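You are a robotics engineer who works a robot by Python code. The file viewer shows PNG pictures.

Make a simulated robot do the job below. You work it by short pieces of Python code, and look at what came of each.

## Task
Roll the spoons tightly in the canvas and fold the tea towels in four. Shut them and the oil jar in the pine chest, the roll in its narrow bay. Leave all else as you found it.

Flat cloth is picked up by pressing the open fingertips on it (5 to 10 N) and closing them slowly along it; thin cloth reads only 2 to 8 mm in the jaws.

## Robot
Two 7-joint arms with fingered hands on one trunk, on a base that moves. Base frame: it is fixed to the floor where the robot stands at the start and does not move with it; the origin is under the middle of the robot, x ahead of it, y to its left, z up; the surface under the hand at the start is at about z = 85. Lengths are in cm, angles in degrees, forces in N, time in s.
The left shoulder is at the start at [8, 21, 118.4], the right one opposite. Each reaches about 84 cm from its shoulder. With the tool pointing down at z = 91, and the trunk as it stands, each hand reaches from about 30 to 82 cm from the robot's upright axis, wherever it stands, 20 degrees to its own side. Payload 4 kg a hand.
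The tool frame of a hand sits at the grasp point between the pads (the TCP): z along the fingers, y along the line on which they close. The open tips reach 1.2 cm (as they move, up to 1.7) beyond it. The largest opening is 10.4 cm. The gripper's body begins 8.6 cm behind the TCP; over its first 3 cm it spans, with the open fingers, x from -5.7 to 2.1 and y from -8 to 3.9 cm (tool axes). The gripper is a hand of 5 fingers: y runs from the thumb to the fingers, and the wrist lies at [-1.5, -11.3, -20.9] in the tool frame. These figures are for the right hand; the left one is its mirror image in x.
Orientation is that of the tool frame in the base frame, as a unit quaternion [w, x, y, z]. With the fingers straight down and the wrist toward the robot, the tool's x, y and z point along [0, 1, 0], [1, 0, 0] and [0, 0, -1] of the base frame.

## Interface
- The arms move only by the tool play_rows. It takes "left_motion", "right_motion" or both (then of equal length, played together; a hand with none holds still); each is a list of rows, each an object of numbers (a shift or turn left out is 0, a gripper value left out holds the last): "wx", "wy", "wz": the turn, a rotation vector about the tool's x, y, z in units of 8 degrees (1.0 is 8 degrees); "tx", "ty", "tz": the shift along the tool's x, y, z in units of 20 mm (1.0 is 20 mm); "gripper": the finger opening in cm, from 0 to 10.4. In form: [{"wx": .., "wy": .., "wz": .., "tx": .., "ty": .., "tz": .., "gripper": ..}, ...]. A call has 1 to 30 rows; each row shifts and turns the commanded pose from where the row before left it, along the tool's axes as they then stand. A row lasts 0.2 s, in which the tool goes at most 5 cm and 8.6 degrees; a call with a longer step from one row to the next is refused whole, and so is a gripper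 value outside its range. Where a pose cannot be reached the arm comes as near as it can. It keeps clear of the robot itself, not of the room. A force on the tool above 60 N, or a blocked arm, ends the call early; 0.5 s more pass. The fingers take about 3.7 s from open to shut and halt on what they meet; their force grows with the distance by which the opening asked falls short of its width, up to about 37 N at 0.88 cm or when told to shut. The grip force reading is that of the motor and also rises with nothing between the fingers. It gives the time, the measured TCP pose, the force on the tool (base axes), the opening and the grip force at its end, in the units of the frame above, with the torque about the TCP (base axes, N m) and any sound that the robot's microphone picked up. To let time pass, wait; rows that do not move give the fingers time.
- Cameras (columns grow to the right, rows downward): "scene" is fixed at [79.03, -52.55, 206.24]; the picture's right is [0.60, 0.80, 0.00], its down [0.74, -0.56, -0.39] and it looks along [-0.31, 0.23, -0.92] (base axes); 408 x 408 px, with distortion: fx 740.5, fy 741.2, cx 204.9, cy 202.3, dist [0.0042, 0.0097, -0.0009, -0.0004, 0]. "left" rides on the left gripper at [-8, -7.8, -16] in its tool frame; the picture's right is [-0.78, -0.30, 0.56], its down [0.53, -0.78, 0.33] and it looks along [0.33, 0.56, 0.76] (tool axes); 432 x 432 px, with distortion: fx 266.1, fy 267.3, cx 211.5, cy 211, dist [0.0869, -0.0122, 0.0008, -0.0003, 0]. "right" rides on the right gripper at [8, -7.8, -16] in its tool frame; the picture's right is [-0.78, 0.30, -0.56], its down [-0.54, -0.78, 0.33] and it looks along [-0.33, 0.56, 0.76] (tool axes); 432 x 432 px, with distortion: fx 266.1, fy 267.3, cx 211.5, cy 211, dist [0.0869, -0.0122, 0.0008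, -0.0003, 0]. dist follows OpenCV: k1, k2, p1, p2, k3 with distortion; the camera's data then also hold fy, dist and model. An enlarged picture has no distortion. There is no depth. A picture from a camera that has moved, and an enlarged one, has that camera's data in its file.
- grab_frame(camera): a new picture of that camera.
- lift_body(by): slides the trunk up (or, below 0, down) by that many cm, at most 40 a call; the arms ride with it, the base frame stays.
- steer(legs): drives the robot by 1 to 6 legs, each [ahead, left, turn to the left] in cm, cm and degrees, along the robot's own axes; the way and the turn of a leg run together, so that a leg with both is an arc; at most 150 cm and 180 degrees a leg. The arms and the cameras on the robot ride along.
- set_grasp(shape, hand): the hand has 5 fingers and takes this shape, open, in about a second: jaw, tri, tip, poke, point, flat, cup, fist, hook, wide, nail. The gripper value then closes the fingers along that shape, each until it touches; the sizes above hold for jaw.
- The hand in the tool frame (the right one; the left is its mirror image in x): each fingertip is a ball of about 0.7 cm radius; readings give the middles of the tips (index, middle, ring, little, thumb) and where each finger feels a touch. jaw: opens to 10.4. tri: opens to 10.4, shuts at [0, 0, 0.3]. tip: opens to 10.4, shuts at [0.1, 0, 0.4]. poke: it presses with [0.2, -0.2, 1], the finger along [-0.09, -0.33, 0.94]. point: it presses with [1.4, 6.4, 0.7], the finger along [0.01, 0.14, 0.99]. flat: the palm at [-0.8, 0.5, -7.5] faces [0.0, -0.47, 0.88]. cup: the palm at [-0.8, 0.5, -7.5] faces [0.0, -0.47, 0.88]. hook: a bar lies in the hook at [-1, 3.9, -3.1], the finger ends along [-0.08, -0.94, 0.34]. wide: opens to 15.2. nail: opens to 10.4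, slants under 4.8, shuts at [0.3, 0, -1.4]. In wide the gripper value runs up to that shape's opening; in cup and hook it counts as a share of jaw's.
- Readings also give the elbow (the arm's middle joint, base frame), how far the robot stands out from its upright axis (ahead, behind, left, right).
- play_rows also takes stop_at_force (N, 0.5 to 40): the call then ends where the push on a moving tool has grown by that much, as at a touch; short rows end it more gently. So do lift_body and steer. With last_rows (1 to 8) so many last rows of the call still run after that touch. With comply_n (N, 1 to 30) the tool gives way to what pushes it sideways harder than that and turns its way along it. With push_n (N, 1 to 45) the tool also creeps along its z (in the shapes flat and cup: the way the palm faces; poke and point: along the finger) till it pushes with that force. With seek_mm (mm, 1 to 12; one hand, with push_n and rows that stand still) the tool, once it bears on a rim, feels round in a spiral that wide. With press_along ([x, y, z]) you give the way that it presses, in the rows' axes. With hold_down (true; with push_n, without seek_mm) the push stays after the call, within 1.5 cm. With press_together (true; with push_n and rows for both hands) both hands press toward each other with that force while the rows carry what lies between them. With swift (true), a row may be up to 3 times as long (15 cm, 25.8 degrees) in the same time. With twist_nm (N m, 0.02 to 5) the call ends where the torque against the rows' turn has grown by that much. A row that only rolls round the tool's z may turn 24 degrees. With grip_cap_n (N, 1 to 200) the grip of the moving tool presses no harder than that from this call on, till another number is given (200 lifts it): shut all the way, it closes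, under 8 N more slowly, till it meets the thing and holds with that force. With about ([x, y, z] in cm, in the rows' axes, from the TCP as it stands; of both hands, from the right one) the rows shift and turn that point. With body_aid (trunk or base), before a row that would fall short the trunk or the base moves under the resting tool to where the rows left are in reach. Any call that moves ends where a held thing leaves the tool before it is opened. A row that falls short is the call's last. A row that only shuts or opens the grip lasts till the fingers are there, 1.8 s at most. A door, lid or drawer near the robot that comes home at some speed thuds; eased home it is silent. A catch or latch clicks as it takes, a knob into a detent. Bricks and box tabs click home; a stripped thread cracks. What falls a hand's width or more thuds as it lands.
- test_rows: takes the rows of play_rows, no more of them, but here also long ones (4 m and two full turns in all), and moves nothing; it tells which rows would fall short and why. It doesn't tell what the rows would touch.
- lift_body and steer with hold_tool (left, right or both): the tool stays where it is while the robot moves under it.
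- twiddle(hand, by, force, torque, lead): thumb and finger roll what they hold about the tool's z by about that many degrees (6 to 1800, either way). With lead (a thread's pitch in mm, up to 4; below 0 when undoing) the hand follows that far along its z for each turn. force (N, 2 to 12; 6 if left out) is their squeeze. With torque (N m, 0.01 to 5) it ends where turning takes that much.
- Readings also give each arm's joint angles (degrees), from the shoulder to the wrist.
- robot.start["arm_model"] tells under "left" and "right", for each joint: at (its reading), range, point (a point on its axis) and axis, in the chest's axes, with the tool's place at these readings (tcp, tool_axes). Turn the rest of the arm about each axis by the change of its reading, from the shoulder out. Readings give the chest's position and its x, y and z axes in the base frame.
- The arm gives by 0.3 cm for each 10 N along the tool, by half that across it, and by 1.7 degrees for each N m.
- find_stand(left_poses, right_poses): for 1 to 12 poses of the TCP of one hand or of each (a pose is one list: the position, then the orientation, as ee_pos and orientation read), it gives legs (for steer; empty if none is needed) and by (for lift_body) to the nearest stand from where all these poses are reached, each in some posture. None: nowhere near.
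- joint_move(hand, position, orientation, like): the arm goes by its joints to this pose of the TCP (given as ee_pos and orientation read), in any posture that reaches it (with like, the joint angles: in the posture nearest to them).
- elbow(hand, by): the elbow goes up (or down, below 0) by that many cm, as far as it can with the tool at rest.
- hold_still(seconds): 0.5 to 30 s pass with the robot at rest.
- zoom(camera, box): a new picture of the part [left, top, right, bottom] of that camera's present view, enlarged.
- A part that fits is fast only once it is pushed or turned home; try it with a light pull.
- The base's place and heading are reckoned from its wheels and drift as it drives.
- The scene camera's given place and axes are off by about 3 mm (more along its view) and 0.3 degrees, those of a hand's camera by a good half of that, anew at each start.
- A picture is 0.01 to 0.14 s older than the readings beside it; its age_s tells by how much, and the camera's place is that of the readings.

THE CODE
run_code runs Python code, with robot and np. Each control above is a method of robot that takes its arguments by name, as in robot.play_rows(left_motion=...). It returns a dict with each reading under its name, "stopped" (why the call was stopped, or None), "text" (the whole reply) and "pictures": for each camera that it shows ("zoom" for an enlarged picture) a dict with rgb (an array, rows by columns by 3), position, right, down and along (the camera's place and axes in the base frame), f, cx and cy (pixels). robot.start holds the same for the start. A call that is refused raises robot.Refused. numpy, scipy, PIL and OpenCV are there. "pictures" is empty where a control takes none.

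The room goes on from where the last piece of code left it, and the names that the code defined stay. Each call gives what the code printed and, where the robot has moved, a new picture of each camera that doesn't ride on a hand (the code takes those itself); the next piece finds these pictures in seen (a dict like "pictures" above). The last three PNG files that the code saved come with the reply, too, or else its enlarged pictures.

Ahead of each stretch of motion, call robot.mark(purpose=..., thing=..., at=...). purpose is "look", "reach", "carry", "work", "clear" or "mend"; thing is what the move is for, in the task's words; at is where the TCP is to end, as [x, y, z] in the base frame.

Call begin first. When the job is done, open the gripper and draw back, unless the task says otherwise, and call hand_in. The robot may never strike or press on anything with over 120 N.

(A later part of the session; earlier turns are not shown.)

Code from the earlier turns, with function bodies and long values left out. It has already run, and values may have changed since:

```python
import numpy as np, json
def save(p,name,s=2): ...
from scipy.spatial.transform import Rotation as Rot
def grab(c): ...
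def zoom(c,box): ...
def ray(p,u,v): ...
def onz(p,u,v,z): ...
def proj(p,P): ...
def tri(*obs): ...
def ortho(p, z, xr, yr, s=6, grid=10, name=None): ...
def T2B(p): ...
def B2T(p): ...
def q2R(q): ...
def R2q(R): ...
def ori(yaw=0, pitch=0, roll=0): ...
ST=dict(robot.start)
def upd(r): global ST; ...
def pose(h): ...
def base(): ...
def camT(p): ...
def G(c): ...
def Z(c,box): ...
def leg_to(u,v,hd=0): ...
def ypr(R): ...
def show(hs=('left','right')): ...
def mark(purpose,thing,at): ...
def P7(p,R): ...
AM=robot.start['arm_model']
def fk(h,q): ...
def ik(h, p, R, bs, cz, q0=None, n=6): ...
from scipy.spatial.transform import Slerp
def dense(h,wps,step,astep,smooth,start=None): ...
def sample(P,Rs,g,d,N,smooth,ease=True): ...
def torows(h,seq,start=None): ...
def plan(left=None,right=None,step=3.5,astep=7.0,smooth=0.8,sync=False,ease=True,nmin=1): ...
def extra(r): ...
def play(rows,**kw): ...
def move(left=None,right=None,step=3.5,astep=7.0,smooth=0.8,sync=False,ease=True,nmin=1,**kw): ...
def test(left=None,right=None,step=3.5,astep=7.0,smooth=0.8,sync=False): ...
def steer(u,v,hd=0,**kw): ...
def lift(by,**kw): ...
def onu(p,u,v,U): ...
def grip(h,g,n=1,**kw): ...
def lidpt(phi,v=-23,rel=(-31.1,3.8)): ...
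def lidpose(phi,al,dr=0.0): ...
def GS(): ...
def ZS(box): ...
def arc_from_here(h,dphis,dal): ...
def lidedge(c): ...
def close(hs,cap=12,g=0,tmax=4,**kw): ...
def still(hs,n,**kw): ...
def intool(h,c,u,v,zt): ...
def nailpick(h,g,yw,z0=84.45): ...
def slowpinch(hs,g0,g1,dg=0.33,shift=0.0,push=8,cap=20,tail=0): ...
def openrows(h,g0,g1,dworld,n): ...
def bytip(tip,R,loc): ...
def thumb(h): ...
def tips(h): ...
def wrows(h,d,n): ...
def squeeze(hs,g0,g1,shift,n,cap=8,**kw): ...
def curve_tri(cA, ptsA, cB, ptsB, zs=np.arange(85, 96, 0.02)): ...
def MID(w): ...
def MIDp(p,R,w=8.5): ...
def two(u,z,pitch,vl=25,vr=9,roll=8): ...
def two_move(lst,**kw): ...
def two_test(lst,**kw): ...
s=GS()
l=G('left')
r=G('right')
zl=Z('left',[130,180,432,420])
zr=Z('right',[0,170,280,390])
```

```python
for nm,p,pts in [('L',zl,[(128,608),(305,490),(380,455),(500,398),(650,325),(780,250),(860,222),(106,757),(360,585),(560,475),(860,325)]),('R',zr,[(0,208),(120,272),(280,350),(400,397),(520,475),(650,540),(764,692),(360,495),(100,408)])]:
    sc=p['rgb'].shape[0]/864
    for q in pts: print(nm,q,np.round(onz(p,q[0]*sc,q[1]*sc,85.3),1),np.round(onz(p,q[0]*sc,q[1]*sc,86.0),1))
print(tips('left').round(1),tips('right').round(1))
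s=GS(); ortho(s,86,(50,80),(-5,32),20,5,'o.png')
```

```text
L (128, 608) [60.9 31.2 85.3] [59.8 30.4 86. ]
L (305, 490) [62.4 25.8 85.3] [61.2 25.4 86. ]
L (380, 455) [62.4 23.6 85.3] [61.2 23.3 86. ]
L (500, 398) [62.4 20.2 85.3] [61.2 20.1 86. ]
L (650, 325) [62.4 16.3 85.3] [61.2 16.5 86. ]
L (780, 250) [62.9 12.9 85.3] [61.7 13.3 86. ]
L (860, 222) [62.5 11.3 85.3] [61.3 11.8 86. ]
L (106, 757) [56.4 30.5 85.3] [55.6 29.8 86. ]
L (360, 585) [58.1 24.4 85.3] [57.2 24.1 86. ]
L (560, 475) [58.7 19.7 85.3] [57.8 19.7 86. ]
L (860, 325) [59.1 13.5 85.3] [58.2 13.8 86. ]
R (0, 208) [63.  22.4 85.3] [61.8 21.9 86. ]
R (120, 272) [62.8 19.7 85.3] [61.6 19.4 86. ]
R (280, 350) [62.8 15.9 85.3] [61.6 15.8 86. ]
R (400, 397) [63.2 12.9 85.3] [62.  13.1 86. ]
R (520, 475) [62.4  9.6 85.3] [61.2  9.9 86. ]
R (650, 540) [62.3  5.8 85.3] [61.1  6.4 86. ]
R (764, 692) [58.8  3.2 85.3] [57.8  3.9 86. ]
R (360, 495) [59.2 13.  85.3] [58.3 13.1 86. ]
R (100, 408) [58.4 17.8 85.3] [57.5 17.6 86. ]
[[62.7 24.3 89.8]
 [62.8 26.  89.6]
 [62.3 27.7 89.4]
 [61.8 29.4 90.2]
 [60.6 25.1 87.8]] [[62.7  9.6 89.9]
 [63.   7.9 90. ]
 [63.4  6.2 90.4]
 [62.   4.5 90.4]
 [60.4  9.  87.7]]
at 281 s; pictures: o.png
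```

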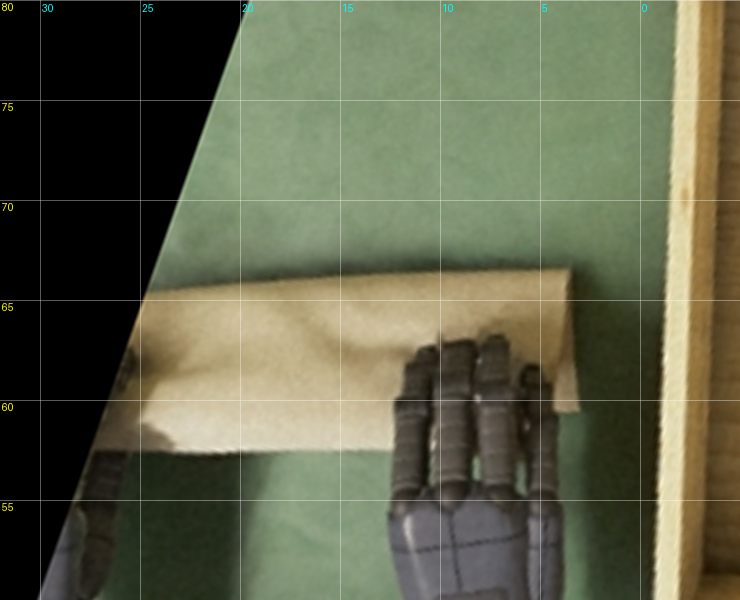

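```python
mark('work','canvas with the spoons',[60.1,17,87.65])
r=two_move([(60.6,88.4,43),(60.1,87.65,42)],step=0.6,astep=3,nmin=4)
show(['left','right'])
print(tips('left').round(1),tips('right').round(1))
zl=Z('left',[130,180,432,420]); save(zl,'zl.png')
zr=Z('right',[0,170,280,390]); save(zr,'zr.png')
s=GS(); ortho(s,86,(50,80),(-5,32),20,5,'o.png')
```

```text
| left_touch: [[-0.72, 1.36, 0.78], -, -, -, -] / right_touch: [-, -, -, -, [-0.38, -1.22, -0.62]] / left joints allow a turn about the tool's z of: [120.0, -120.0] / right joints allow a turn about the tool's z of: [120.0, -120.0]
left p [60.03 25.14 88.25] ypr [ 0.5 43.  -8.2] F [-4.   1.3 14.2] w 1.63 gf 0.6 elb [ 15.  47. 103.] J [81.6, 14.3, -121.9, 79.7, -88.0, -31.0, 114.2]
right p [60.15  9.02 87.74] ypr [ 0.3 42.2  7.6] F [-0.4 -0.2  1.6] w 1.81 gf 0.8 elb [ 18. -16. 104.] J [72.0, 22.5, -120.6, 80.0, -79.7, -36.9, 116.4]
base [ 7.07 17.99  0.08] chest z 131.48 t 283.1 stopped None
[[61.4 24.5 89.2]
 [61.7 26.2 89. ]
 [61.  27.9 88.5]
 [60.4 29.6 89.4]
 [59.2 25.2 87. ]] [[61.5  9.7 88.5]
 [61.8  8.  88.6]
 [62.2  6.3 89.1]
 [60.8  4.6 89.1]
 [59.2  9.1 86.4]]
at 283 s; pictures: scene, zl.png, zr.png, o.png
```

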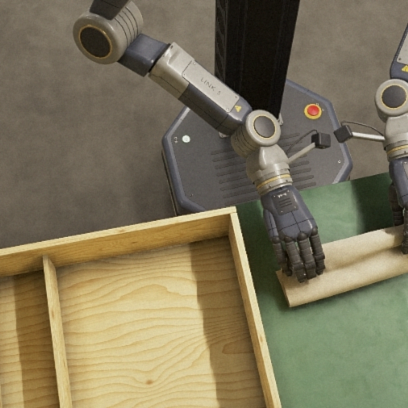

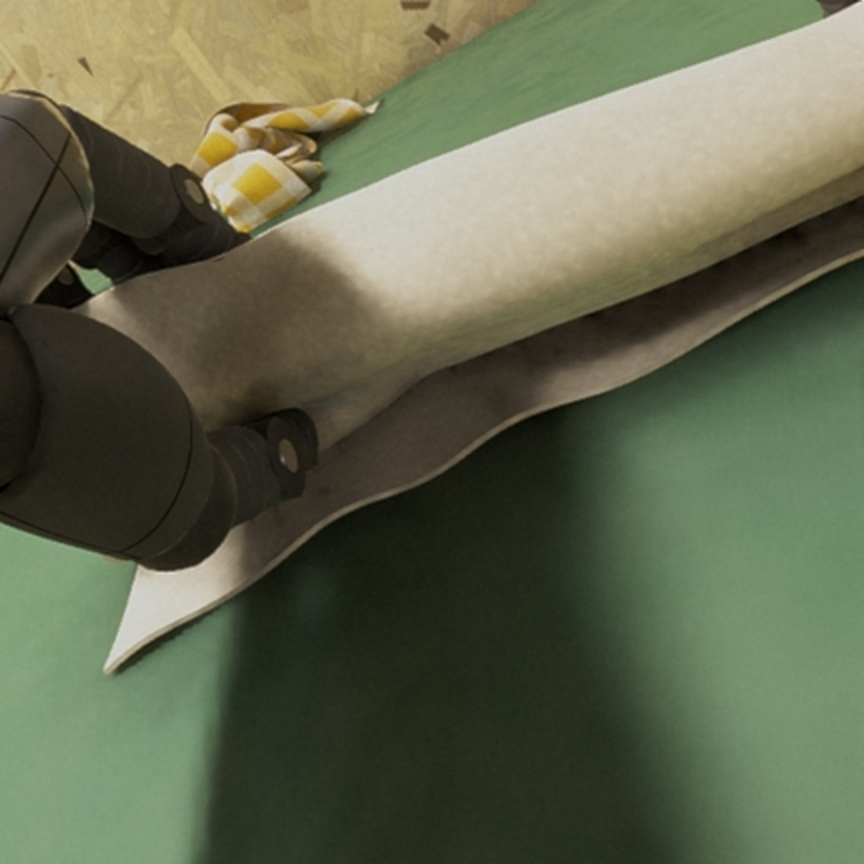

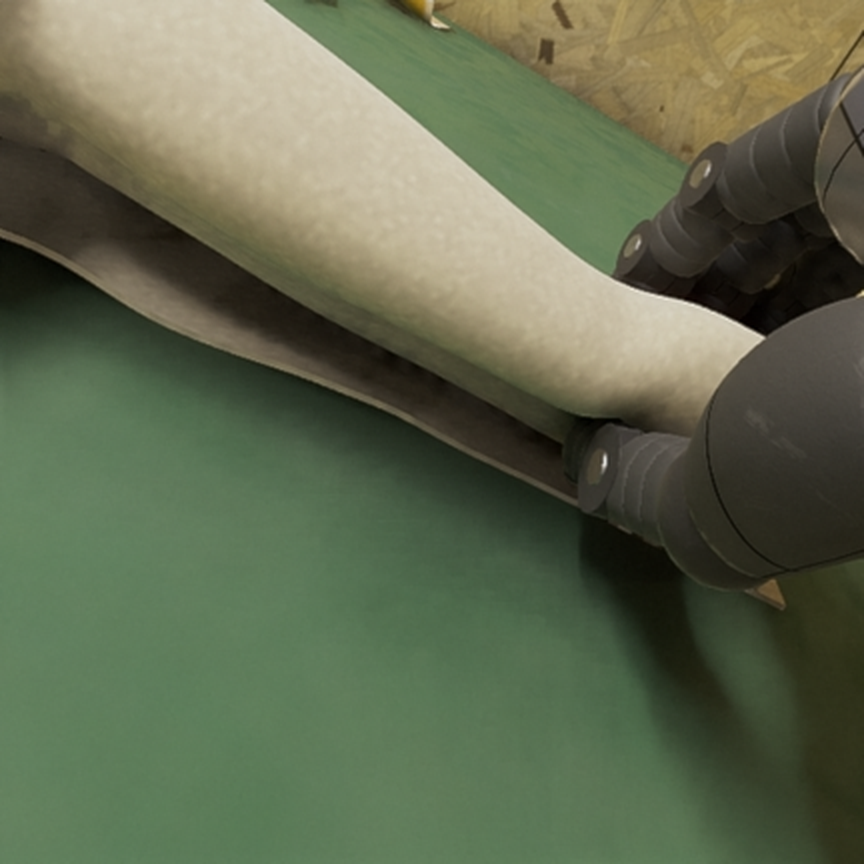

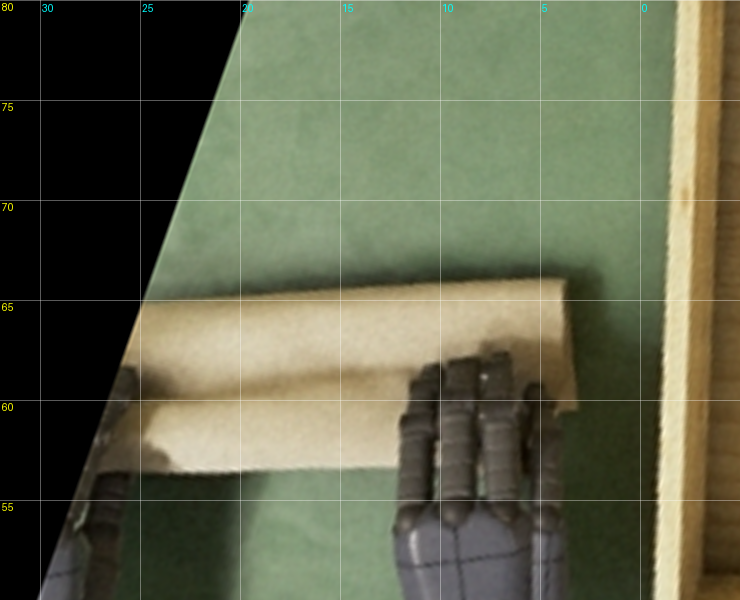

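```python
mark('work','canvas with the spoons',[63.4,17,88.1])
r=move(left=[([60.3,25,88.5],ori(0,42,-8)),([63.3,25,88.5],ori(0,40,-8))],right=[([60.4,9,87.8],ori(0,42,8)),([63.5,9,87.8],ori(0,40,8))],sync=True,step=0.7,astep=3,nmin=5)
show(['left','right'])
print(tips('left').round(1),tips('right').round(1))
zl=Z('left',[130,180,432,432]); save(zl,'zl.png')
zr=Z('right',[0,170,280,432]); save(zr,'zr.png')
s=GS(); ortho(s,86,(50,80),(-5,32),20,5,'o.png')
```

```text
| left_touch: [[-0.71, 1.32, 0.49], -, -, -, [-0.02, -0.82, 0.45]] / left joints allow a turn about the tool's z of: [10.0, -90.0] / right joints allow a turn about the tool's z of: [280.0, -110.0]
left p [63.43 24.93 87.98] ypr [ 0.  39.3 -8.1] F [-1.1 -0.7  4.1] w 1.57 gf 0.7 elb [ 13.  38. 101.] J [82.0, -3.3, -97.8, 76.7, -89.3, -9.5, 94.5]
right p [63.49  9.01 87.87] ypr [-0.4 40.5  8.6] F [0.5 0.2 2.1] w 1.8 gf 0.2 elb [ 18. -13. 103.] J [63.0, 19.3, -104.6, 76.7, -76.6, -29.5, 110.7]
base [ 7.07 17.99  0.08] chest z 131.4 t 285.6 stopped None
[[65.1 24.2 88.8]
 [64.9 26.  88.4]
 [64.4 27.7 88.2]
 [63.9 29.4 89.1]
 [62.5 25.  86.8]] [[64.8  9.7 88.6]
 [65.2  7.9 88.7]
 [65.6  6.3 89.1]
 [64.2  4.6 89.2]
 [62.5  9.1 86.6]]
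at 286 s; pictures: scene, zl.png, zr.png, o.png
```

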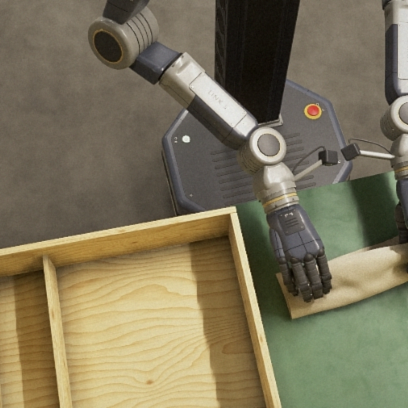

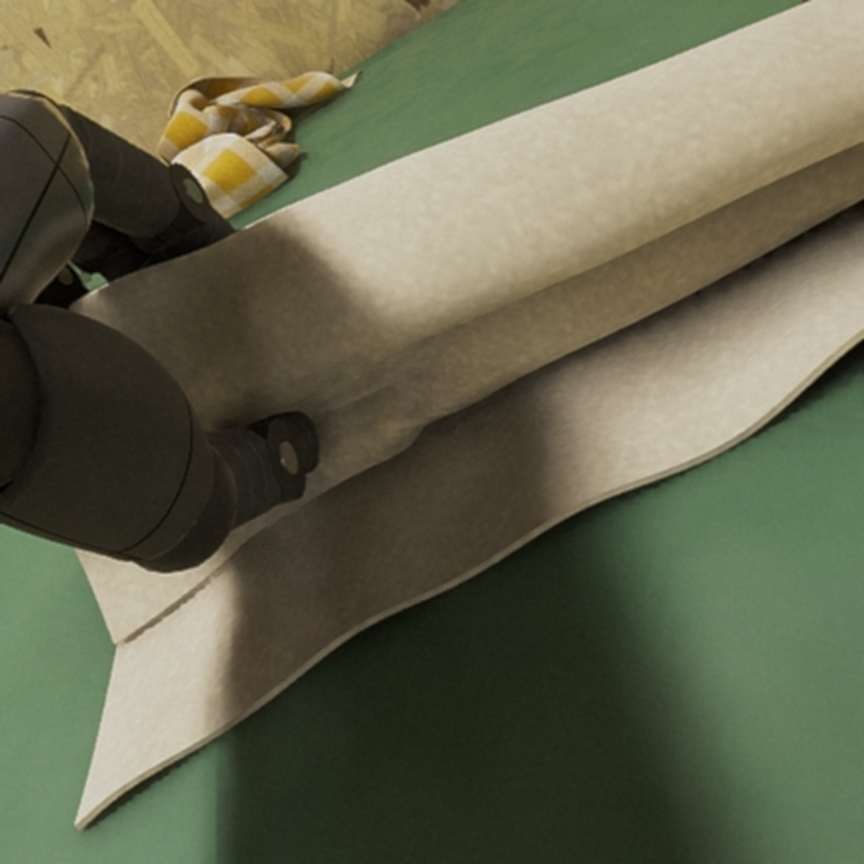

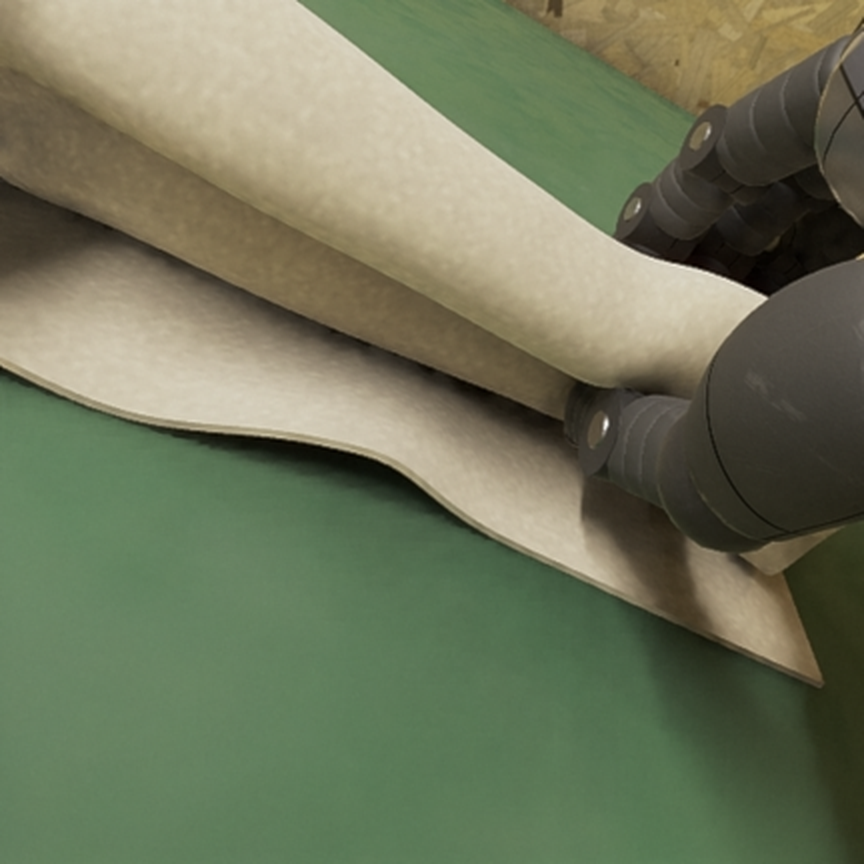

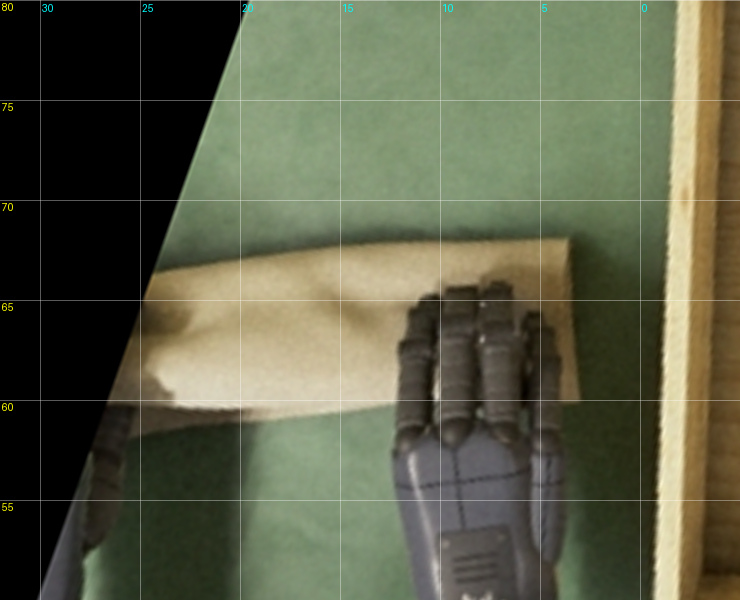

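```python
def bythumb(h,t,pitch,w,yaw=5,roll=8):
    R=ori(yaw,pitch,-roll if h=='left' else roll)
    return (np.array(t,float)-R@np.array([0,-(w/2+0.72),0.3]),R,w)
def byfinger(h,t,pitch,w,yaw=5,roll=8):
    R=ori(yaw,pitch,-roll if h=='left' else roll)
    return (np.array(t,float)-R@np.array([0,(w/2+0.7),0.4]),R,w)
for nm,p,pts in [('L',zl,[(118,645),(77,828),(360,630),(600,495),(860,340)]),('R',zr,[(775,573),(823,685),(400,465),(100,410)])]:
    sc=p['rgb'].shape[0]/864
    for q in pts: print(nm,q,np.round(onz(p,q[0]*sc,q[1]*sc,85.3),1))
L=[bythumb('left',[63.0,25.1,86.65],36,3.4,yaw=2),bythumb('left',[64.3,25.2,86.45],30,5.6,yaw=4)]
R_=[bythumb('right',[63.5,9.1,86.5],36,3.5,yaw=2),bythumb('right',[65.5,9.3,86.4],30,5.6,yaw=4)]
test(left=L,right=R_,sync=True)
```

```text
L (118, 645) [60.2 30.1 85.3]
L (77, 828) [56.2 30.  85.3]
L (360, 630) [57.9 24.1 85.3]
L (600, 495) [58.6 19.1 85.3]
L (860, 340) [59.5 14.  85.3]
R (775, 573) [61.9  3.5 85.3]
R (823, 685) [59.2  3.  85.3]
R (400, 465) [60.1 12.5 85.3]
R (100, 410) [58.5 17.2 85.3]
TEST every row is in reach
left fingertips at the last pose, as now bent (base frame): [[73.1, -5.0, 88.7], [73.5, -3.3, 88.5], [73.6, -1.5, 88.2], [73.8, 0.2, 89.3], [70.6, -3.4, 87.2]]
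right fingertips at the last pose, as now bent (base frame): [[68.0, -18.6, 88.8], [67.8, -20.3, 88.8], [67.7, -22.0, 89.2], [65.8, -23.2, 89.6], [65.4, -18.3, 87.3]]
at 286 s; pictures: scene
```

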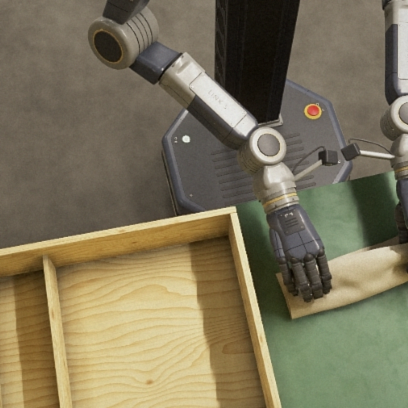

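```python
def gmove(left=None,right=None,n=8,**kw):
    # waypoints (p,R,g) spread evenly over n rows, opening interpolated along
    rows={}
    for h,W in (('left',left),('right',right)):
        if W is None: continue
        p0,R0=pose(h); g0=ST[h+'_gripper_width'] if h+'_gripper_width' in ST else None
        P=np.array([p0]+[w[0] for w in W]); Rs=Rot.from_matrix(np.array([R0]+[w[1] for w in W])); gs=[kw_g0(h)]+[w[2] for w in W]
        s=np.arange(len(P)); sl=Slerp(s,Rs); t=np.linspace(0,s[-1],n+1)[1:]
        seq=[(np.array([np.interp(x,s,P[:,k]) for k in range(3)]),sl(x).as_matrix(),round(float(np.interp(x,s,gs)),2)) for x in t]
        rows[h+'_motion']=torows(h,seq)
    return play(rows,**kw)
print([k for k in ST if k.startswith('left')])
```

```text
['left_ee_pos', 'left_orientation', 'left_ft_force', 'left_wrist_torque', 'left_width', 'left_gripper_force', 'left_shape', 'left_fingertips', 'left_joint angles', 'left_elbow', "left joints allow a turn about the tool's z of", 'left_mean force', 'left_touch']
at 286 s; pictures: none, as the robot has not moved
```

```python
def kw_g0(h): return ST[h+'_width']
def look(lb=[100,150,432,432],rb=[0,150,330,432],ur=(50,80)):
    global zl,zr,s
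    zl=Z('left',lb); save(zl,'zl.png',1 if zl['rgb'].shape[0]>600 else 2)
    zr=Z('right',rb); save(zr,'zr.png',1 if zr['rgb'].shape[0]>600 else 2)
    s=GS(); ortho(s,86,ur,(-5,32),20,5,'o.png')
def pts(p,L,z=85.3):
    sc=p['rgb'].shape[0]/864
    for q in L: print(q,np.round(onz(p,q[0]*sc,q[1]*sc,z),1))
mark('work','canvas with the spoons',(L[-1][0]+R_[-1][0])/2)
r=gmove(L,R_,n=10)
show(); print(tips('left').round(1),tips('right').round(1))
look()
```

```text
| left joints allow a turn about the tool's z of: [0.0, -20.0] / right joints allow a turn about the tool's z of: [160.0, -320.0]
left p [67.13 25.37 88.28] ypr [ 4.  29.9 -8.2] F [-0.7  0.7  0.9] w 5.55 gf 0.1 elb [ 17.  25. 105.] J [106.0, -27.5, -94.7, 74.5, 5.2, -13.4, -27.9]
right p [68.41  9.48 88.31] ypr [ 4.2 29.4  7.8] F [-0.7 -0.1  0.2] w 5.53 gf 0.0 elb [ 27. -16. 107.] J [41.5, 35.5, -92.7, 73.0, -33.0, -29.1, 87.3]
base [ 7.07 17.99  0.08] chest z 131.45 t 288.2 stopped None
[[70.3 24.9 89.8]
 [70.4 26.7 89.6]
 [70.2 28.4 89.6]
 [69.8 30.1 90.6]
 [64.2 25.1 86.3]] [[71.6 10.5 89.7]
 [71.8  8.7 89.6]
 [71.9  7.  89.7]
 [71.7  5.2 90.7]
 [65.4  9.3 86.3]]
at 288 s; pictures: scene, zl.png, zr.png, o.png
```

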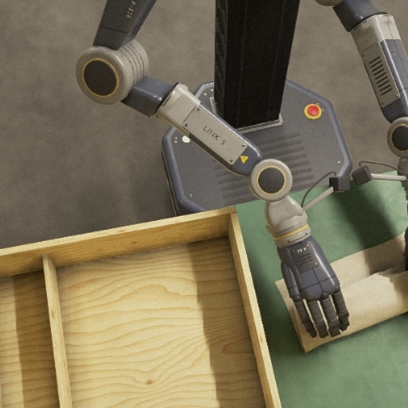

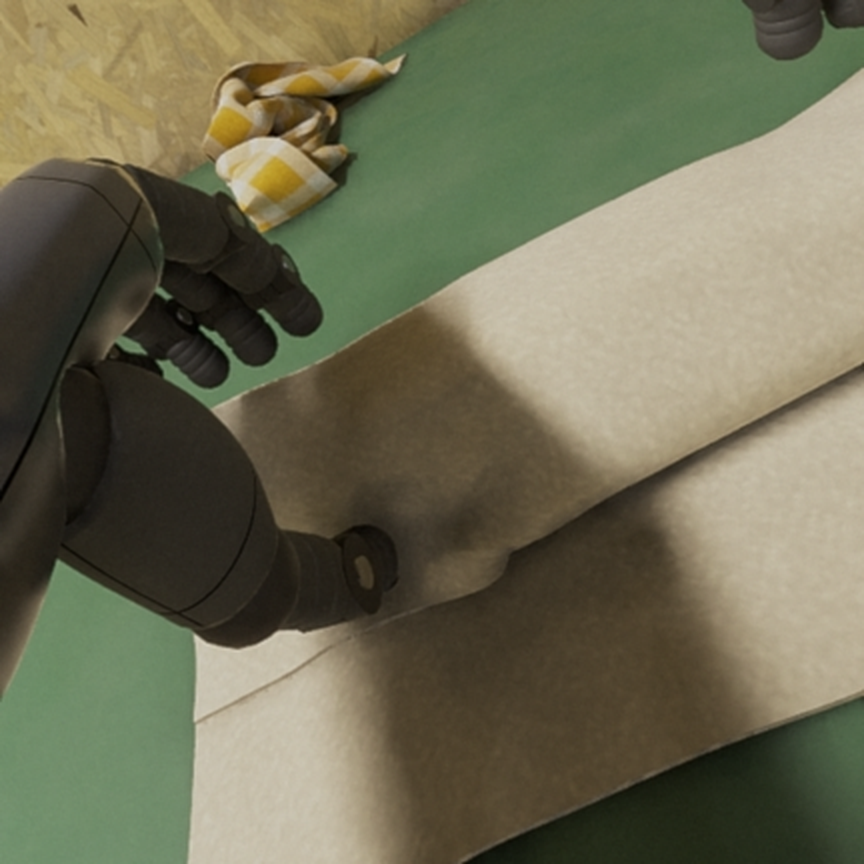

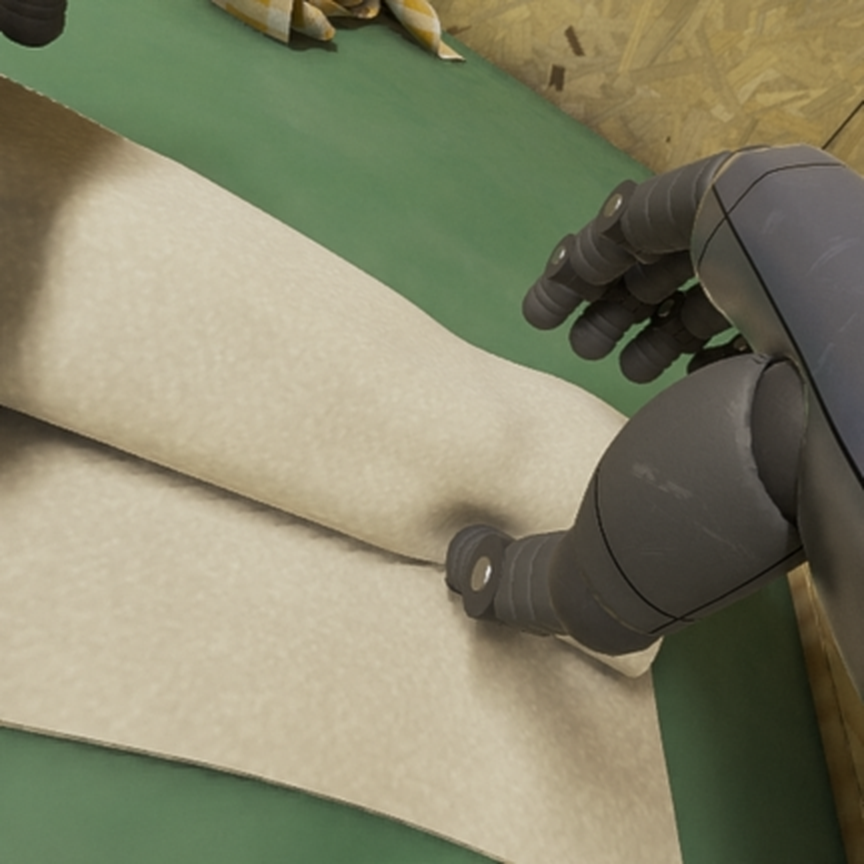

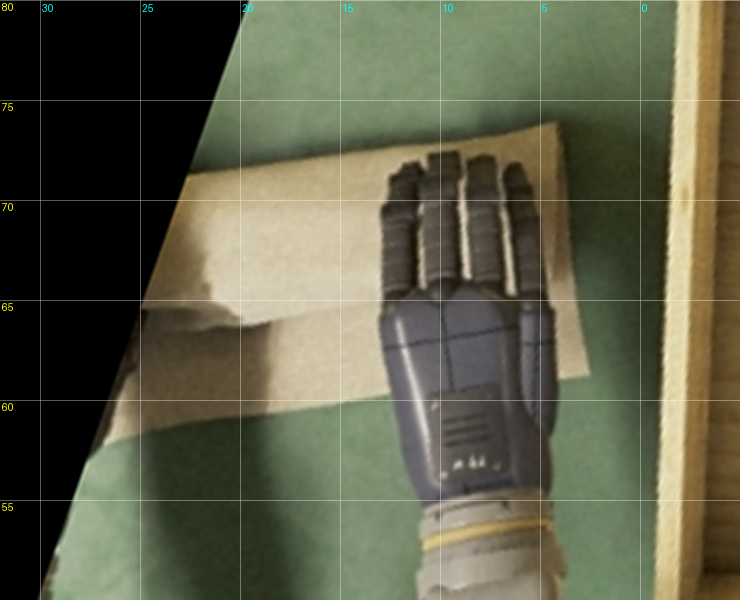

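```python
L=[bythumb('left',[66.5,25.4,86.4],28,5.6,yaw=6)]
R_=[bythumb('right',[68.1,9.6,86.35],28,5.6,yaw=6)]
mark('work','canvas with the spoons',(L[-1][0]+R_[-1][0])/2)
r=move(left=[L[0][:2]],right=[R_[0][:2]],sync=True,step=0.5,nmin=5)
show(); print(tips('left').round(1),tips('right').round(1))
look()
```

```text
| left hand out of reach, approached as far as the arm can: row 2 (row 2: joint 1 at its end (1 is at the shoulder); short by 0.5 cm and 0.0 degrees) / left joints allow a turn about the tool's z of: [0.0, -10.0] / right joints allow a turn about the tool's z of: [160.0, -320.0]
left p [67.26 25.38 88.23] ypr [ 3.8 29.3 -7.8] F [-1.   0.1  1.4] w 5.57 gf 0.2 elb [ 18.  23. 106.] J [106.4, -31.6, -90.0, 74.4, 13.0, -14.6, -41.7]
right p [69.06  9.56 88.34] ypr [ 4.6 29.4  7.9] F [-0.2 -0.1  0.5] w 5.54 gf 0.1 elb [ 28. -16. 107.] J [40.0, 36.6, -91.8, 71.6, -32.1, -28.2, 87.5]
base [ 7.07 17.99  0.08] chest z 131.44 t 289.2 stopped None
[[70.5 24.9 89.7]
 [70.5 26.7 89.5]
 [70.4 28.4 89.5]
 [70.  30.  90.6]
 [64.3 25.1 86.3]] [[72.3 10.6 89.8]
 [72.4  8.8 89.6]
 [72.5  7.1 89.7]
 [72.3  5.4 90.7]
 [66.   9.4 86.3]]
at 289 s; pictures: scene, zl.png, zr.png, o.png
```

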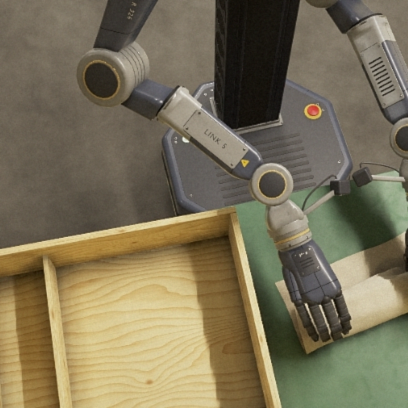

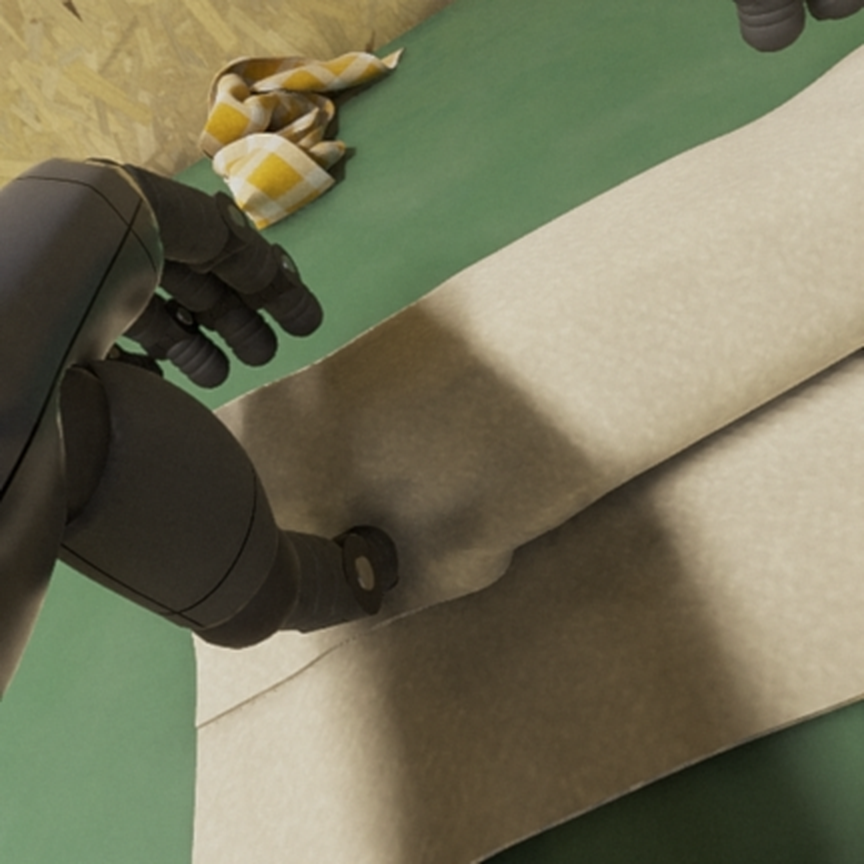

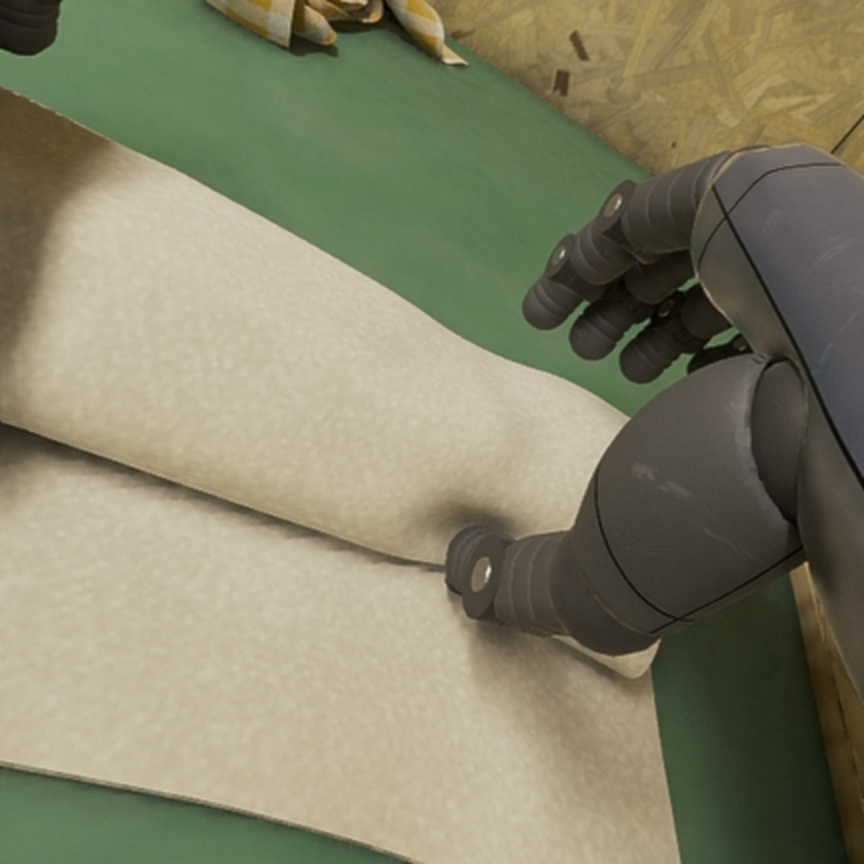

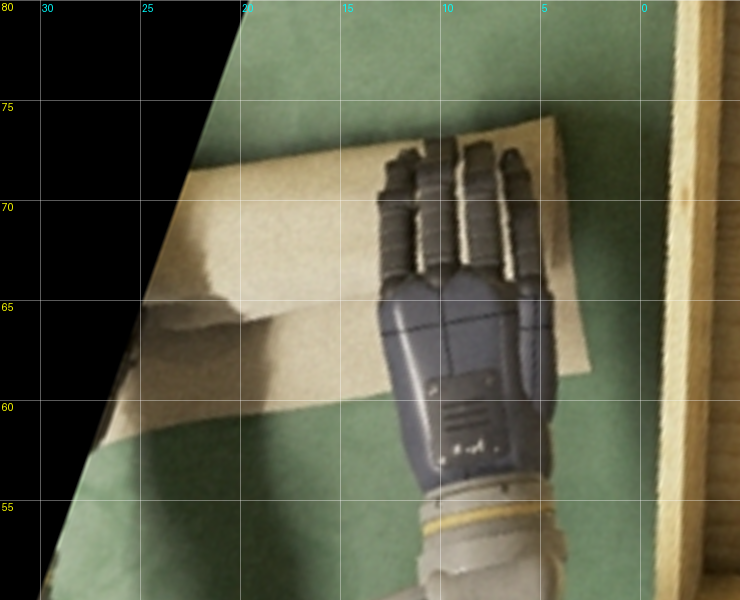

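```python
print(AM['left']['range'])
for bu in (10,13,16,19):
  for cz in (126,131.4,136):
    out=[]
    for h,v,ro in (('left',25.5,-8),('right',9.7,8)):
        for pit,u,z in ((-40,70,87.5),(-20,70,87.0),(45,68.5,88.2)):
            q0=[49.4,15.6,-84.3,81.9,-49.4,-27.7,77.6] if h=='left' else [55,25.8,-99,83,-49.5,-33.6,90]
            e,q,el=ik(h,[u+(0 if h=='left' else 1.8),v,z],ori(7,pit,ro),(bu,18,0),cz,q0,n=2)
            out.append(e)
    print(bu,cz,out)
```

```text
[[-107.0, 107.0], [-66.0, 124.0], [-147.0, 147.0], [2.0, 147.0], [-164.0, 164.0], [-115.0, 115.0], [-172.0, 172.0]]
10 126 [np.float64(0.0), np.float64(0.0), np.float64(0.0), np.float64(1.23), np.float64(0.0), np.float64(0.0)]
10 131.4 [np.float64(0.53), np.float64(0.0), np.float64(0.0), np.float64(2.27), np.float64(0.0), np.float64(0.0)]
10 136 [np.float64(1.69), np.float64(0.0), np.float64(0.0), np.float64(3.4), np.float64(0.0), np.float64(0.0)]
13 126 [np.float64(0.0), np.float64(0.0), np.float64(0.0), np.float64(0.0), np.float64(0.0), np.float64(0.0)]
13 131.4 [np.float64(0.0), np.float64(0.0), np.float64(0.0), np.float64(0.45), np.float64(0.0), np.float64(0.0)]
13 136 [np.float64(0.0), np.float64(0.0), np.float64(0.0), np.float64(1.6), np.float64(0.0), np.float64(0.0)]
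16 126 [np.float64(0.0), np.float64(0.0), np.float64(0.0), np.float64(0.0), np.float64(0.0), np.float64(0.0)]
16 131.4 [np.float64(0.0), np.float64(0.0), np.float64(0.0), np.float64(0.0), np.float64(0.0), np.float64(0.0)]
16 136 [np.float64(0.0), np.float64(0.0), np.float64(0.0), np.float64(0.0), np.float64(0.0), np.float64(0.0)]
19 126 [np.float64(0.0), np.float64(0.0), np.float64(0.0), np.float64(0.0), np.float64(0.0), np.float64(0.0)]
19 131.4 [np.float64(0.0), np.float64(0.0), np.float64(0.0), np.float64(0.0), np.float64(0.0), np.float64(0.0)]
19 136 [np.float64(0.0), np.float64(0.0), np.float64(0.0), np.float64(0.0), np.float64(0.0), np.float64(0.0)]
at 289 s; pictures: none, as the robot has not moved
```

```python
mark('work','canvas with the spoons',pose('left')[0])
r=upd(robot.elbow(hand='left',by=-6)); extra(r); print(r['text'][:300]); show()
```

```text
| left hand out of reach, approached as far as the arm can: row 1
clock: 289.8
left_ee_pos: [71.7, -3.76, 88.28]
left_orientation: [0.245, 0.8, 0.54, 0.09]
left_ft_force: [-0.9, -0.1, 1.4]
left_wrist_torque: [0.13, 0.24, 0.08]
left_width: 5.57
left_gripper_force: 0.1
left_shape: jaw
left_fingertips: [[-0.66, 3.51, 0.35], [1.18, 3.52, 0.35], [2.83, 3.48, 0.12], [4.
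left p [67.17 25.35 88.28] ypr [ 3.8 29.3 -8. ] F [-0.8 -0.5  1.4] w 5.57 gf 0.1 elb [ 17.  24. 106.] J [106.1, -30.5, -91.3, 74.6, 10.2, -14.4, -37.2]
right p [69.05  9.54 88.34] ypr [ 4.6 29.4  7.8] F [0.1 0.3 1.3] w 5.54 gf 0.0 elb [ 28. -16. 107.] J [40.1, 36.5, -91.8, 71.7, -32.1, -28.3, 87.5]
base [ 7.07 17.99  0.08] chest z 131.46 t 289.8 stopped None
at 290 s; pictures: scene
```

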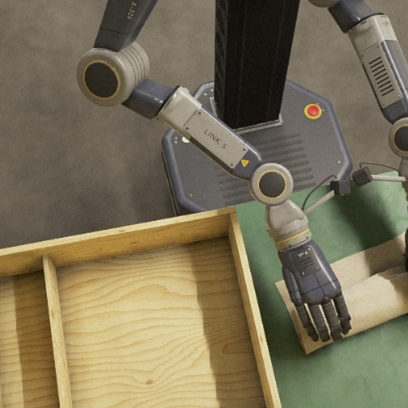

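```python
print(r['text'][-900:])
def swivel(h,p,R,bs,cz,q,sign,n=60,st=4):
    Rb=Rot.from_euler('z',bs[2],degrees=True).as_matrix()
    pl=Rb.T@(np.array(p)-[bs[0],bs[1],cz]); Rl=Rb.T@R
    def f(q):
        a,b,_=fk(h,q); return np.r_[a-pl,20*Rot.from_matrix(b@Rl.T).as_rotvec()]
    q=np.array(q,float); prev=None; out=[]
    for k in range(n):
        for it in range(3):
            J=np.array([(f(q+np.eye(7)[i]*0.01)-f(q))/0.01 for i in range(7)]).T
            q=q-np.linalg.pinv(J)@f(q)
        nv=np.linalg.svd(J)[2][-1]
        if prev is None: nv=nv*np.sign(nv[1])*sign
        elif nv@prev<0: nv=-nv
        prev=nv
        out.append((q.round(0),(Rb@fk(h,q)[2][3]+[bs[0],bs[1],cz]).round(0))); q=q+nv*st
    return out
p,R=pose('left')
for o in swivel('left',p,R,(7.07,18,0),131.46,ST['left_joint angles'],1,n=60,st=5)[::3]: print(o)
```

```text
.12], [4.36, 3.77, -1.19], [-0.02, -3.59, 0.24]]
left_joint angles: [106.1, -30.5, -91.3, 74.6, 10.2, -14.4, -37.2]
left_elbow: [25.5, 14.6, 105.6]
left hand out of reach, approached as far as the arm can: row 1
right_ee_pos: [67.07, -19.0, 88.34]
right_orientation: [0.168, 0.776, 0.574, 0.2]
right_ft_force: [0.2, 0.2, 1.3]
right_wrist_torque: [-0.05, 0.4, -0.17]
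right_width: 5.54
right_gripper_force: 0.0
right_shape: jaw
right_fingertips: [[0.72, 3.54, 0.46], [-1.08, 3.49, 0.35], [-2.76, 3.51, 0.01], [-4.33, 3.71, -1.21], [0.02, -3.64, 0.28]]
right_joint angles: [40.1, 36.5, -91.8, 71.7, -32.1, -28.3, 87.5]
right_elbow: [18.9, -26.0, 107.4]
trunk travel left (down, up): [-68.9, 15.1]
robot x, y, heading: [13.7, 13.64, -23.6]
stands out: [67.0, 27.0, 29.0, 42.0]
chest position: [13.98, 13.15, 131.46]
chest axes: [[0.9174, -0.398, -0.0023], [0.398, 0.9174, 0.0005], [0.0019, -0.0014, 1.0]]
(array([108., -31., -92.,  73.,  10., -14., -38.]), array([ 18.,  24., 106.]))
(array([108., -29., -96.,  73.,   2., -14., -26.]), array([ 17.,  25., 105.]))
(array([ 109.,  -26., -101.,   73.,   -6.,  -14.,  -14.]), array([ 17.,  26., 104.]))
(array([ 111.,  -23., -106.,   73.,  -13.,  -14.,   -3.]), array([ 17.,  28., 104.]))
(array([ 113.,  -20., -113.,   73.,  -20.,  -15.,    8.]), array([ 17.,  29., 103.]))
(array([ 118.,  -18., -120.,   73.,  -26.,  -16.,   19.]), array([ 17.,  31., 103.]))
(array([ 123.,  -15., -130.,   73.,  -30.,  -17.,   27.]), array([ 17.,  33., 102.]))
(array([ 131.,  -14., -140.,   73.,  -33.,  -19.,   34.]), array([ 18.,  34., 102.]))
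(array([ 139.,  -12., -151.,   73.,  -36.,  -20.,   40.]), array([ 18.,  35., 102.]))
(array([ 147.,  -12., -162.,   73.,  -37.,  -21.,   44.]), array([ 18.,  36., 102.]))
(array([ 156.,  -11., -174.,   73.,  -38.,  -22.,   48.]), array([ 18.,  37., 102.]))
(array([ 165.,  -11., -185.,   73.,  -39.,  -23.,   52.]), array([ 19.,  38., 102.]))
(array([ 175.,  -11., -196.,   73.,  -40.,  -25.,   55.]), array([ 19.,  39., 102.]))
(array([ 183.,  -12., -208.,   73.,  -40.,  -26.,   59.]), array([ 19.,  40., 102.]))
(array([ 192.,  -13., -219.,   73.,  -41.,  -27.,   63.]), array([ 20.,  42., 102.]))
(array([ 200.,  -15., -231.,   73.,  -41.,  -29.,   67.]), array([ 21.,  43., 102.]))
(array([ 207.,  -19., -242.,   73.,  -41.,  -32.,   72.]), array([ 22.,  45., 103.]))
(array([ 212.,  -23., -253.,   73.,  -40.,  -35.,   79.]), array([ 23.,  47., 104.]))
(array([ 215.,  -29., -264.,   73.,  -38.,  -38.,   87.]), array([ 25.,  49., 105.]))
(array([ 215.,  -35., -273.,   73.,  -35.,  -42.,   95.]), array([ 28.,  51., 107.]))
at 290 s; pictures: none, as the robot has not moved
```

```python
for bs,cz in (((16,18,0),131.46),((16,14,0),131.46),((16,18,0),136),((18,18,0),131.46)):
    q=np.array(ST['left_joint angles'],float)
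    for a in np.linspace(0,1,10)[1:]:
        b=(7.07+(bs[0]-7.07)*a,18+(bs[1]-18)*a,0)
        q=swivel('left',p,R,b,131.46+(cz-131.46)*a,q,1,n=1,st=0)[0][0]
    print(bs,cz,q)
    for o in swivel('left',p,R,bs,cz,q,1,n=60,st=5)[::6]: print('   ',o)
```

```text
(16, 18, 0) 131.46 [ 74. -30. -64.  89.  12. -13. -35.]
    (array([ 74., -30., -64.,  89.,  12., -13., -35.]), array([ 18.,  24., 106.]))
    (array([ 69., -25., -65.,  89.,  -6., -13., -12.]), array([ 17.,  27., 105.]))
    (array([ 63., -20., -66.,  89., -23., -14.,  12.]), array([ 17.,  30., 104.]))
    (array([ 53., -14., -63.,  89., -37., -18.,  34.]), array([ 17.,  34., 103.]))
    (array([ 34.,  -8., -51.,  89., -45., -22.,  50.]), array([ 18.,  37., 102.]))
    (array([ 11.,  -6., -33.,  89., -47., -25.,  56.]), array([ 19.,  39., 102.]))
    (array([-11.,  -5., -13.,  89., -48., -26.,  59.]), array([ 19.,  40., 102.]))
    (array([-33.,  -5.,   7.,  89., -48., -28.,  62.]), array([ 20.,  41., 102.]))
    (array([-55.,  -5.,  27.,  89., -49., -29.,  65.]), array([ 20.,  42., 102.]))
    (array([-77.,  -7.,  46.,  89., -49., -32.,  69.]), array([ 21.,  44., 102.]))
(16, 14, 0) 131.46 [ 69. -24. -59.  91.  17. -16. -34.]
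    (array([ 69., -24., -59.,  91.,  17., -16., -34.]), array([ 18.,  24., 104.]))
    (array([ 60., -18., -57.,  91.,   2., -15., -11.]), array([ 17.,  27., 103.]))
    (array([ 47., -14., -51.,  91., -13., -16.,  10.]), array([ 17.,  30., 103.]))
    (array([ 30., -10., -38.,  91., -24., -17.,  27.]), array([ 17.,  33., 102.]))
    (array([  9.,  -8., -21.,  91., -31., -19.,  38.]), array([ 18.,  35., 102.]))
    (array([-13.,  -7.,  -3.,  91., -35., -21.,  45.]), array([ 18.,  37., 102.]))
    (array([-35.,  -8.,  16.,  91., -38., -23.,  52.]), array([ 19.,  38., 102.]))
    (array([-58.,  -9.,  35.,  91., -41., -25.,  59.]), array([ 19.,  40., 102.]))
    (array([-80., -14.,  51.,  91., -44., -29.,  69.]), array([ 21.,  43., 103.]))
    (array([-101.,  -23.,   59.,   91.,  -45.,  -37.,   84.]), array([ 24.,  48., 104.]))
(16, 18, 0) 136 [ 72. -24. -66.  79.  16.  -5. -33.]
    (array([ 72., -24., -66.,  79.,  16.,  -5., -33.]), array([ 18.,  27., 109.]))
    (array([ 70., -22., -66.,  79.,  -4.,  -5., -11.]), array([ 18.,  28., 109.]))
    (array([ 68., -20., -66.,  79., -24.,  -5.,  12.]), array([ 18.,  30., 108.]))
    (array([ 64., -18., -67.,  79., -43.,  -7.,  34.]), array([ 18.,  31., 108.]))
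    (array([ 56., -13., -65.,  79., -58., -11.,  57.]), array([ 18.,  34., 107.]))
    (array([ 35.,  -7., -53.,  79., -63., -17.,  70.]), array([ 19.,  38., 106.]))
    (array([ 13.,  -5., -34.,  79., -64., -20.,  75.]), array([ 20.,  39., 106.]))
    (array([-10.,  -4., -14.,  79., -64., -21.,  77.]), array([ 20.,  40., 106.]))
    (array([-32.,  -4.,   6.,  79., -63., -23.,  79.]), array([ 20.,  41., 106.]))
    (array([-54.,  -4.,  26.,  79., -63., -24.,  81.]), array([ 21.,  42., 106.]))
(18, 18, 0) 131.46 [ 66. -31. -58.  92.  12. -12. -34.]
    (array([ 66., -31., -58.,  92.,  12., -12., -34.]), array([ 18.,  25., 106.]))
    (array([ 61., -27., -58.,  92.,  -6., -12., -11.]), array([ 17.,  27., 105.]))
    (array([ 55., -23., -57.,  92., -24., -13.,  12.]), array([ 17.,  30., 104.]))
    (array([ 44., -17., -53.,  92., -39., -16.,  34.]), array([ 17.,  33., 103.]))
    (array([ 25., -12., -42.,  92., -47., -21.,  50.]), array([ 18.,  37., 102.]))
    (array([  2.,  -9., -25.,  92., -50., -25.,  59.]), array([ 19.,  40., 102.]))
    (array([-20.,  -8.,  -6.,  92., -51., -28.,  64.]), array([ 20.,  41., 102.]))
    (array([-43.,  -8.,  13.,  92., -52., -30.,  68.]), array([ 21.,  43., 102.]))
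    (array([-65., -10.,  32.,  92., -52., -33.,  73.]), array([ 22.,  45., 102.]))
    (array([-89., -14.,  48.,  92., -51., -38.,  79.]), array([ 24.,  48., 103.]))
at 290 s; pictures: none, as the robot has not moved
```

```python
mark('work','canvas with the spoons',(L[-1][0]+R_[-1][0])/2)
r=steer(16,18,0,hold_tool='both'); show()
t=test(left=[L[0][:2]],right=[R_[0][:2]],sync=True,step=0.5)
if 'every row is in reach' in t:
    r=move(left=[L[0][:2]],right=[R_[0][:2]],sync=True,step=0.5,nmin=5)
show(); print(tips('left').round(1),tips('right').round(1))
look()
```

```text
left p [67.02 25.13 88.34] ypr [ 3.5 29.4 -8. ] F [-1.4  0.6  1.8] w 5.57 gf 0.0 elb [ 17.  25. 106.] J [71.2, -29.3, -62.6, 89.8, 11.8, -12.9, -33.5]
right p [68.78  9.37 88.34] ypr [ 4.3 29.4  7.9] F [-1.4 -1.2  1.1] w 5.54 gf 0.0 elb [ 28. -18. 105.] J [66.1, 28.1, -113.3, 88.1, -40.2, -32.9, 84.1]
base [15.87 17.55 -0.02] chest z 131.5 t 292.3 stopped None
TEST every row is in reach
left fingertips at the last pose, as now bent (base frame): [[76.9, -5.9, 89.6], [77.5, -4.3, 89.4], [78.0, -2.7, 89.5], [78.2, -1.0, 90.5], [71.1, -3.4, 86.3]]
right fingertips at the last pose, as now bent (base frame): [[72.4, -19.7, 89.6], [71.9, -21.5, 89.5], [71.4, -23.1, 89.6], [70.6, -24.6, 90.5], [66.2, -18.5, 86.3]]
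  | left joints allow a turn about the tool's z of: [290.0, -40.0] / right joints allow a turn about the tool's z of: [220.0, -320.0]
left p [69.51 25.78 88.28] ypr [ 6.  27.7 -7.9] F [-2.5 -1.2  1.2] w 5.58 gf 0.1 elb [ 20.  22. 106.] J [83.8, -32.2, -70.1, 86.7, 7.2, -14.8, -33.9]
right p [71.08  9.89 88.23] ypr [ 6.1 27.9  7.8] F [-2.4 -0.3  0.2] w 5.54 gf 0.0 elb [ 31. -18. 106.] J [56.6, 31.1, -105.5, 84.4, -32.7, -31.4, 81.1]
base [15.87 17.55 -0.02] chest z 131.5 t 294.0 stopped None
[[72.8 25.4 89.7]
 [72.7 27.2 89.5]
 [72.5 28.9 89.4]
 [72.1 30.6 90.5]
 [66.5 25.4 86.4]] [[74.3 11.  89.6]
 [74.5  9.2 89.4]
 [74.6  7.5 89.5]
 [74.5  5.8 90.5]
 [68.   9.6 86.3]]
at 295 s; pictures: scene, zl.png, zr.png, o.png
```

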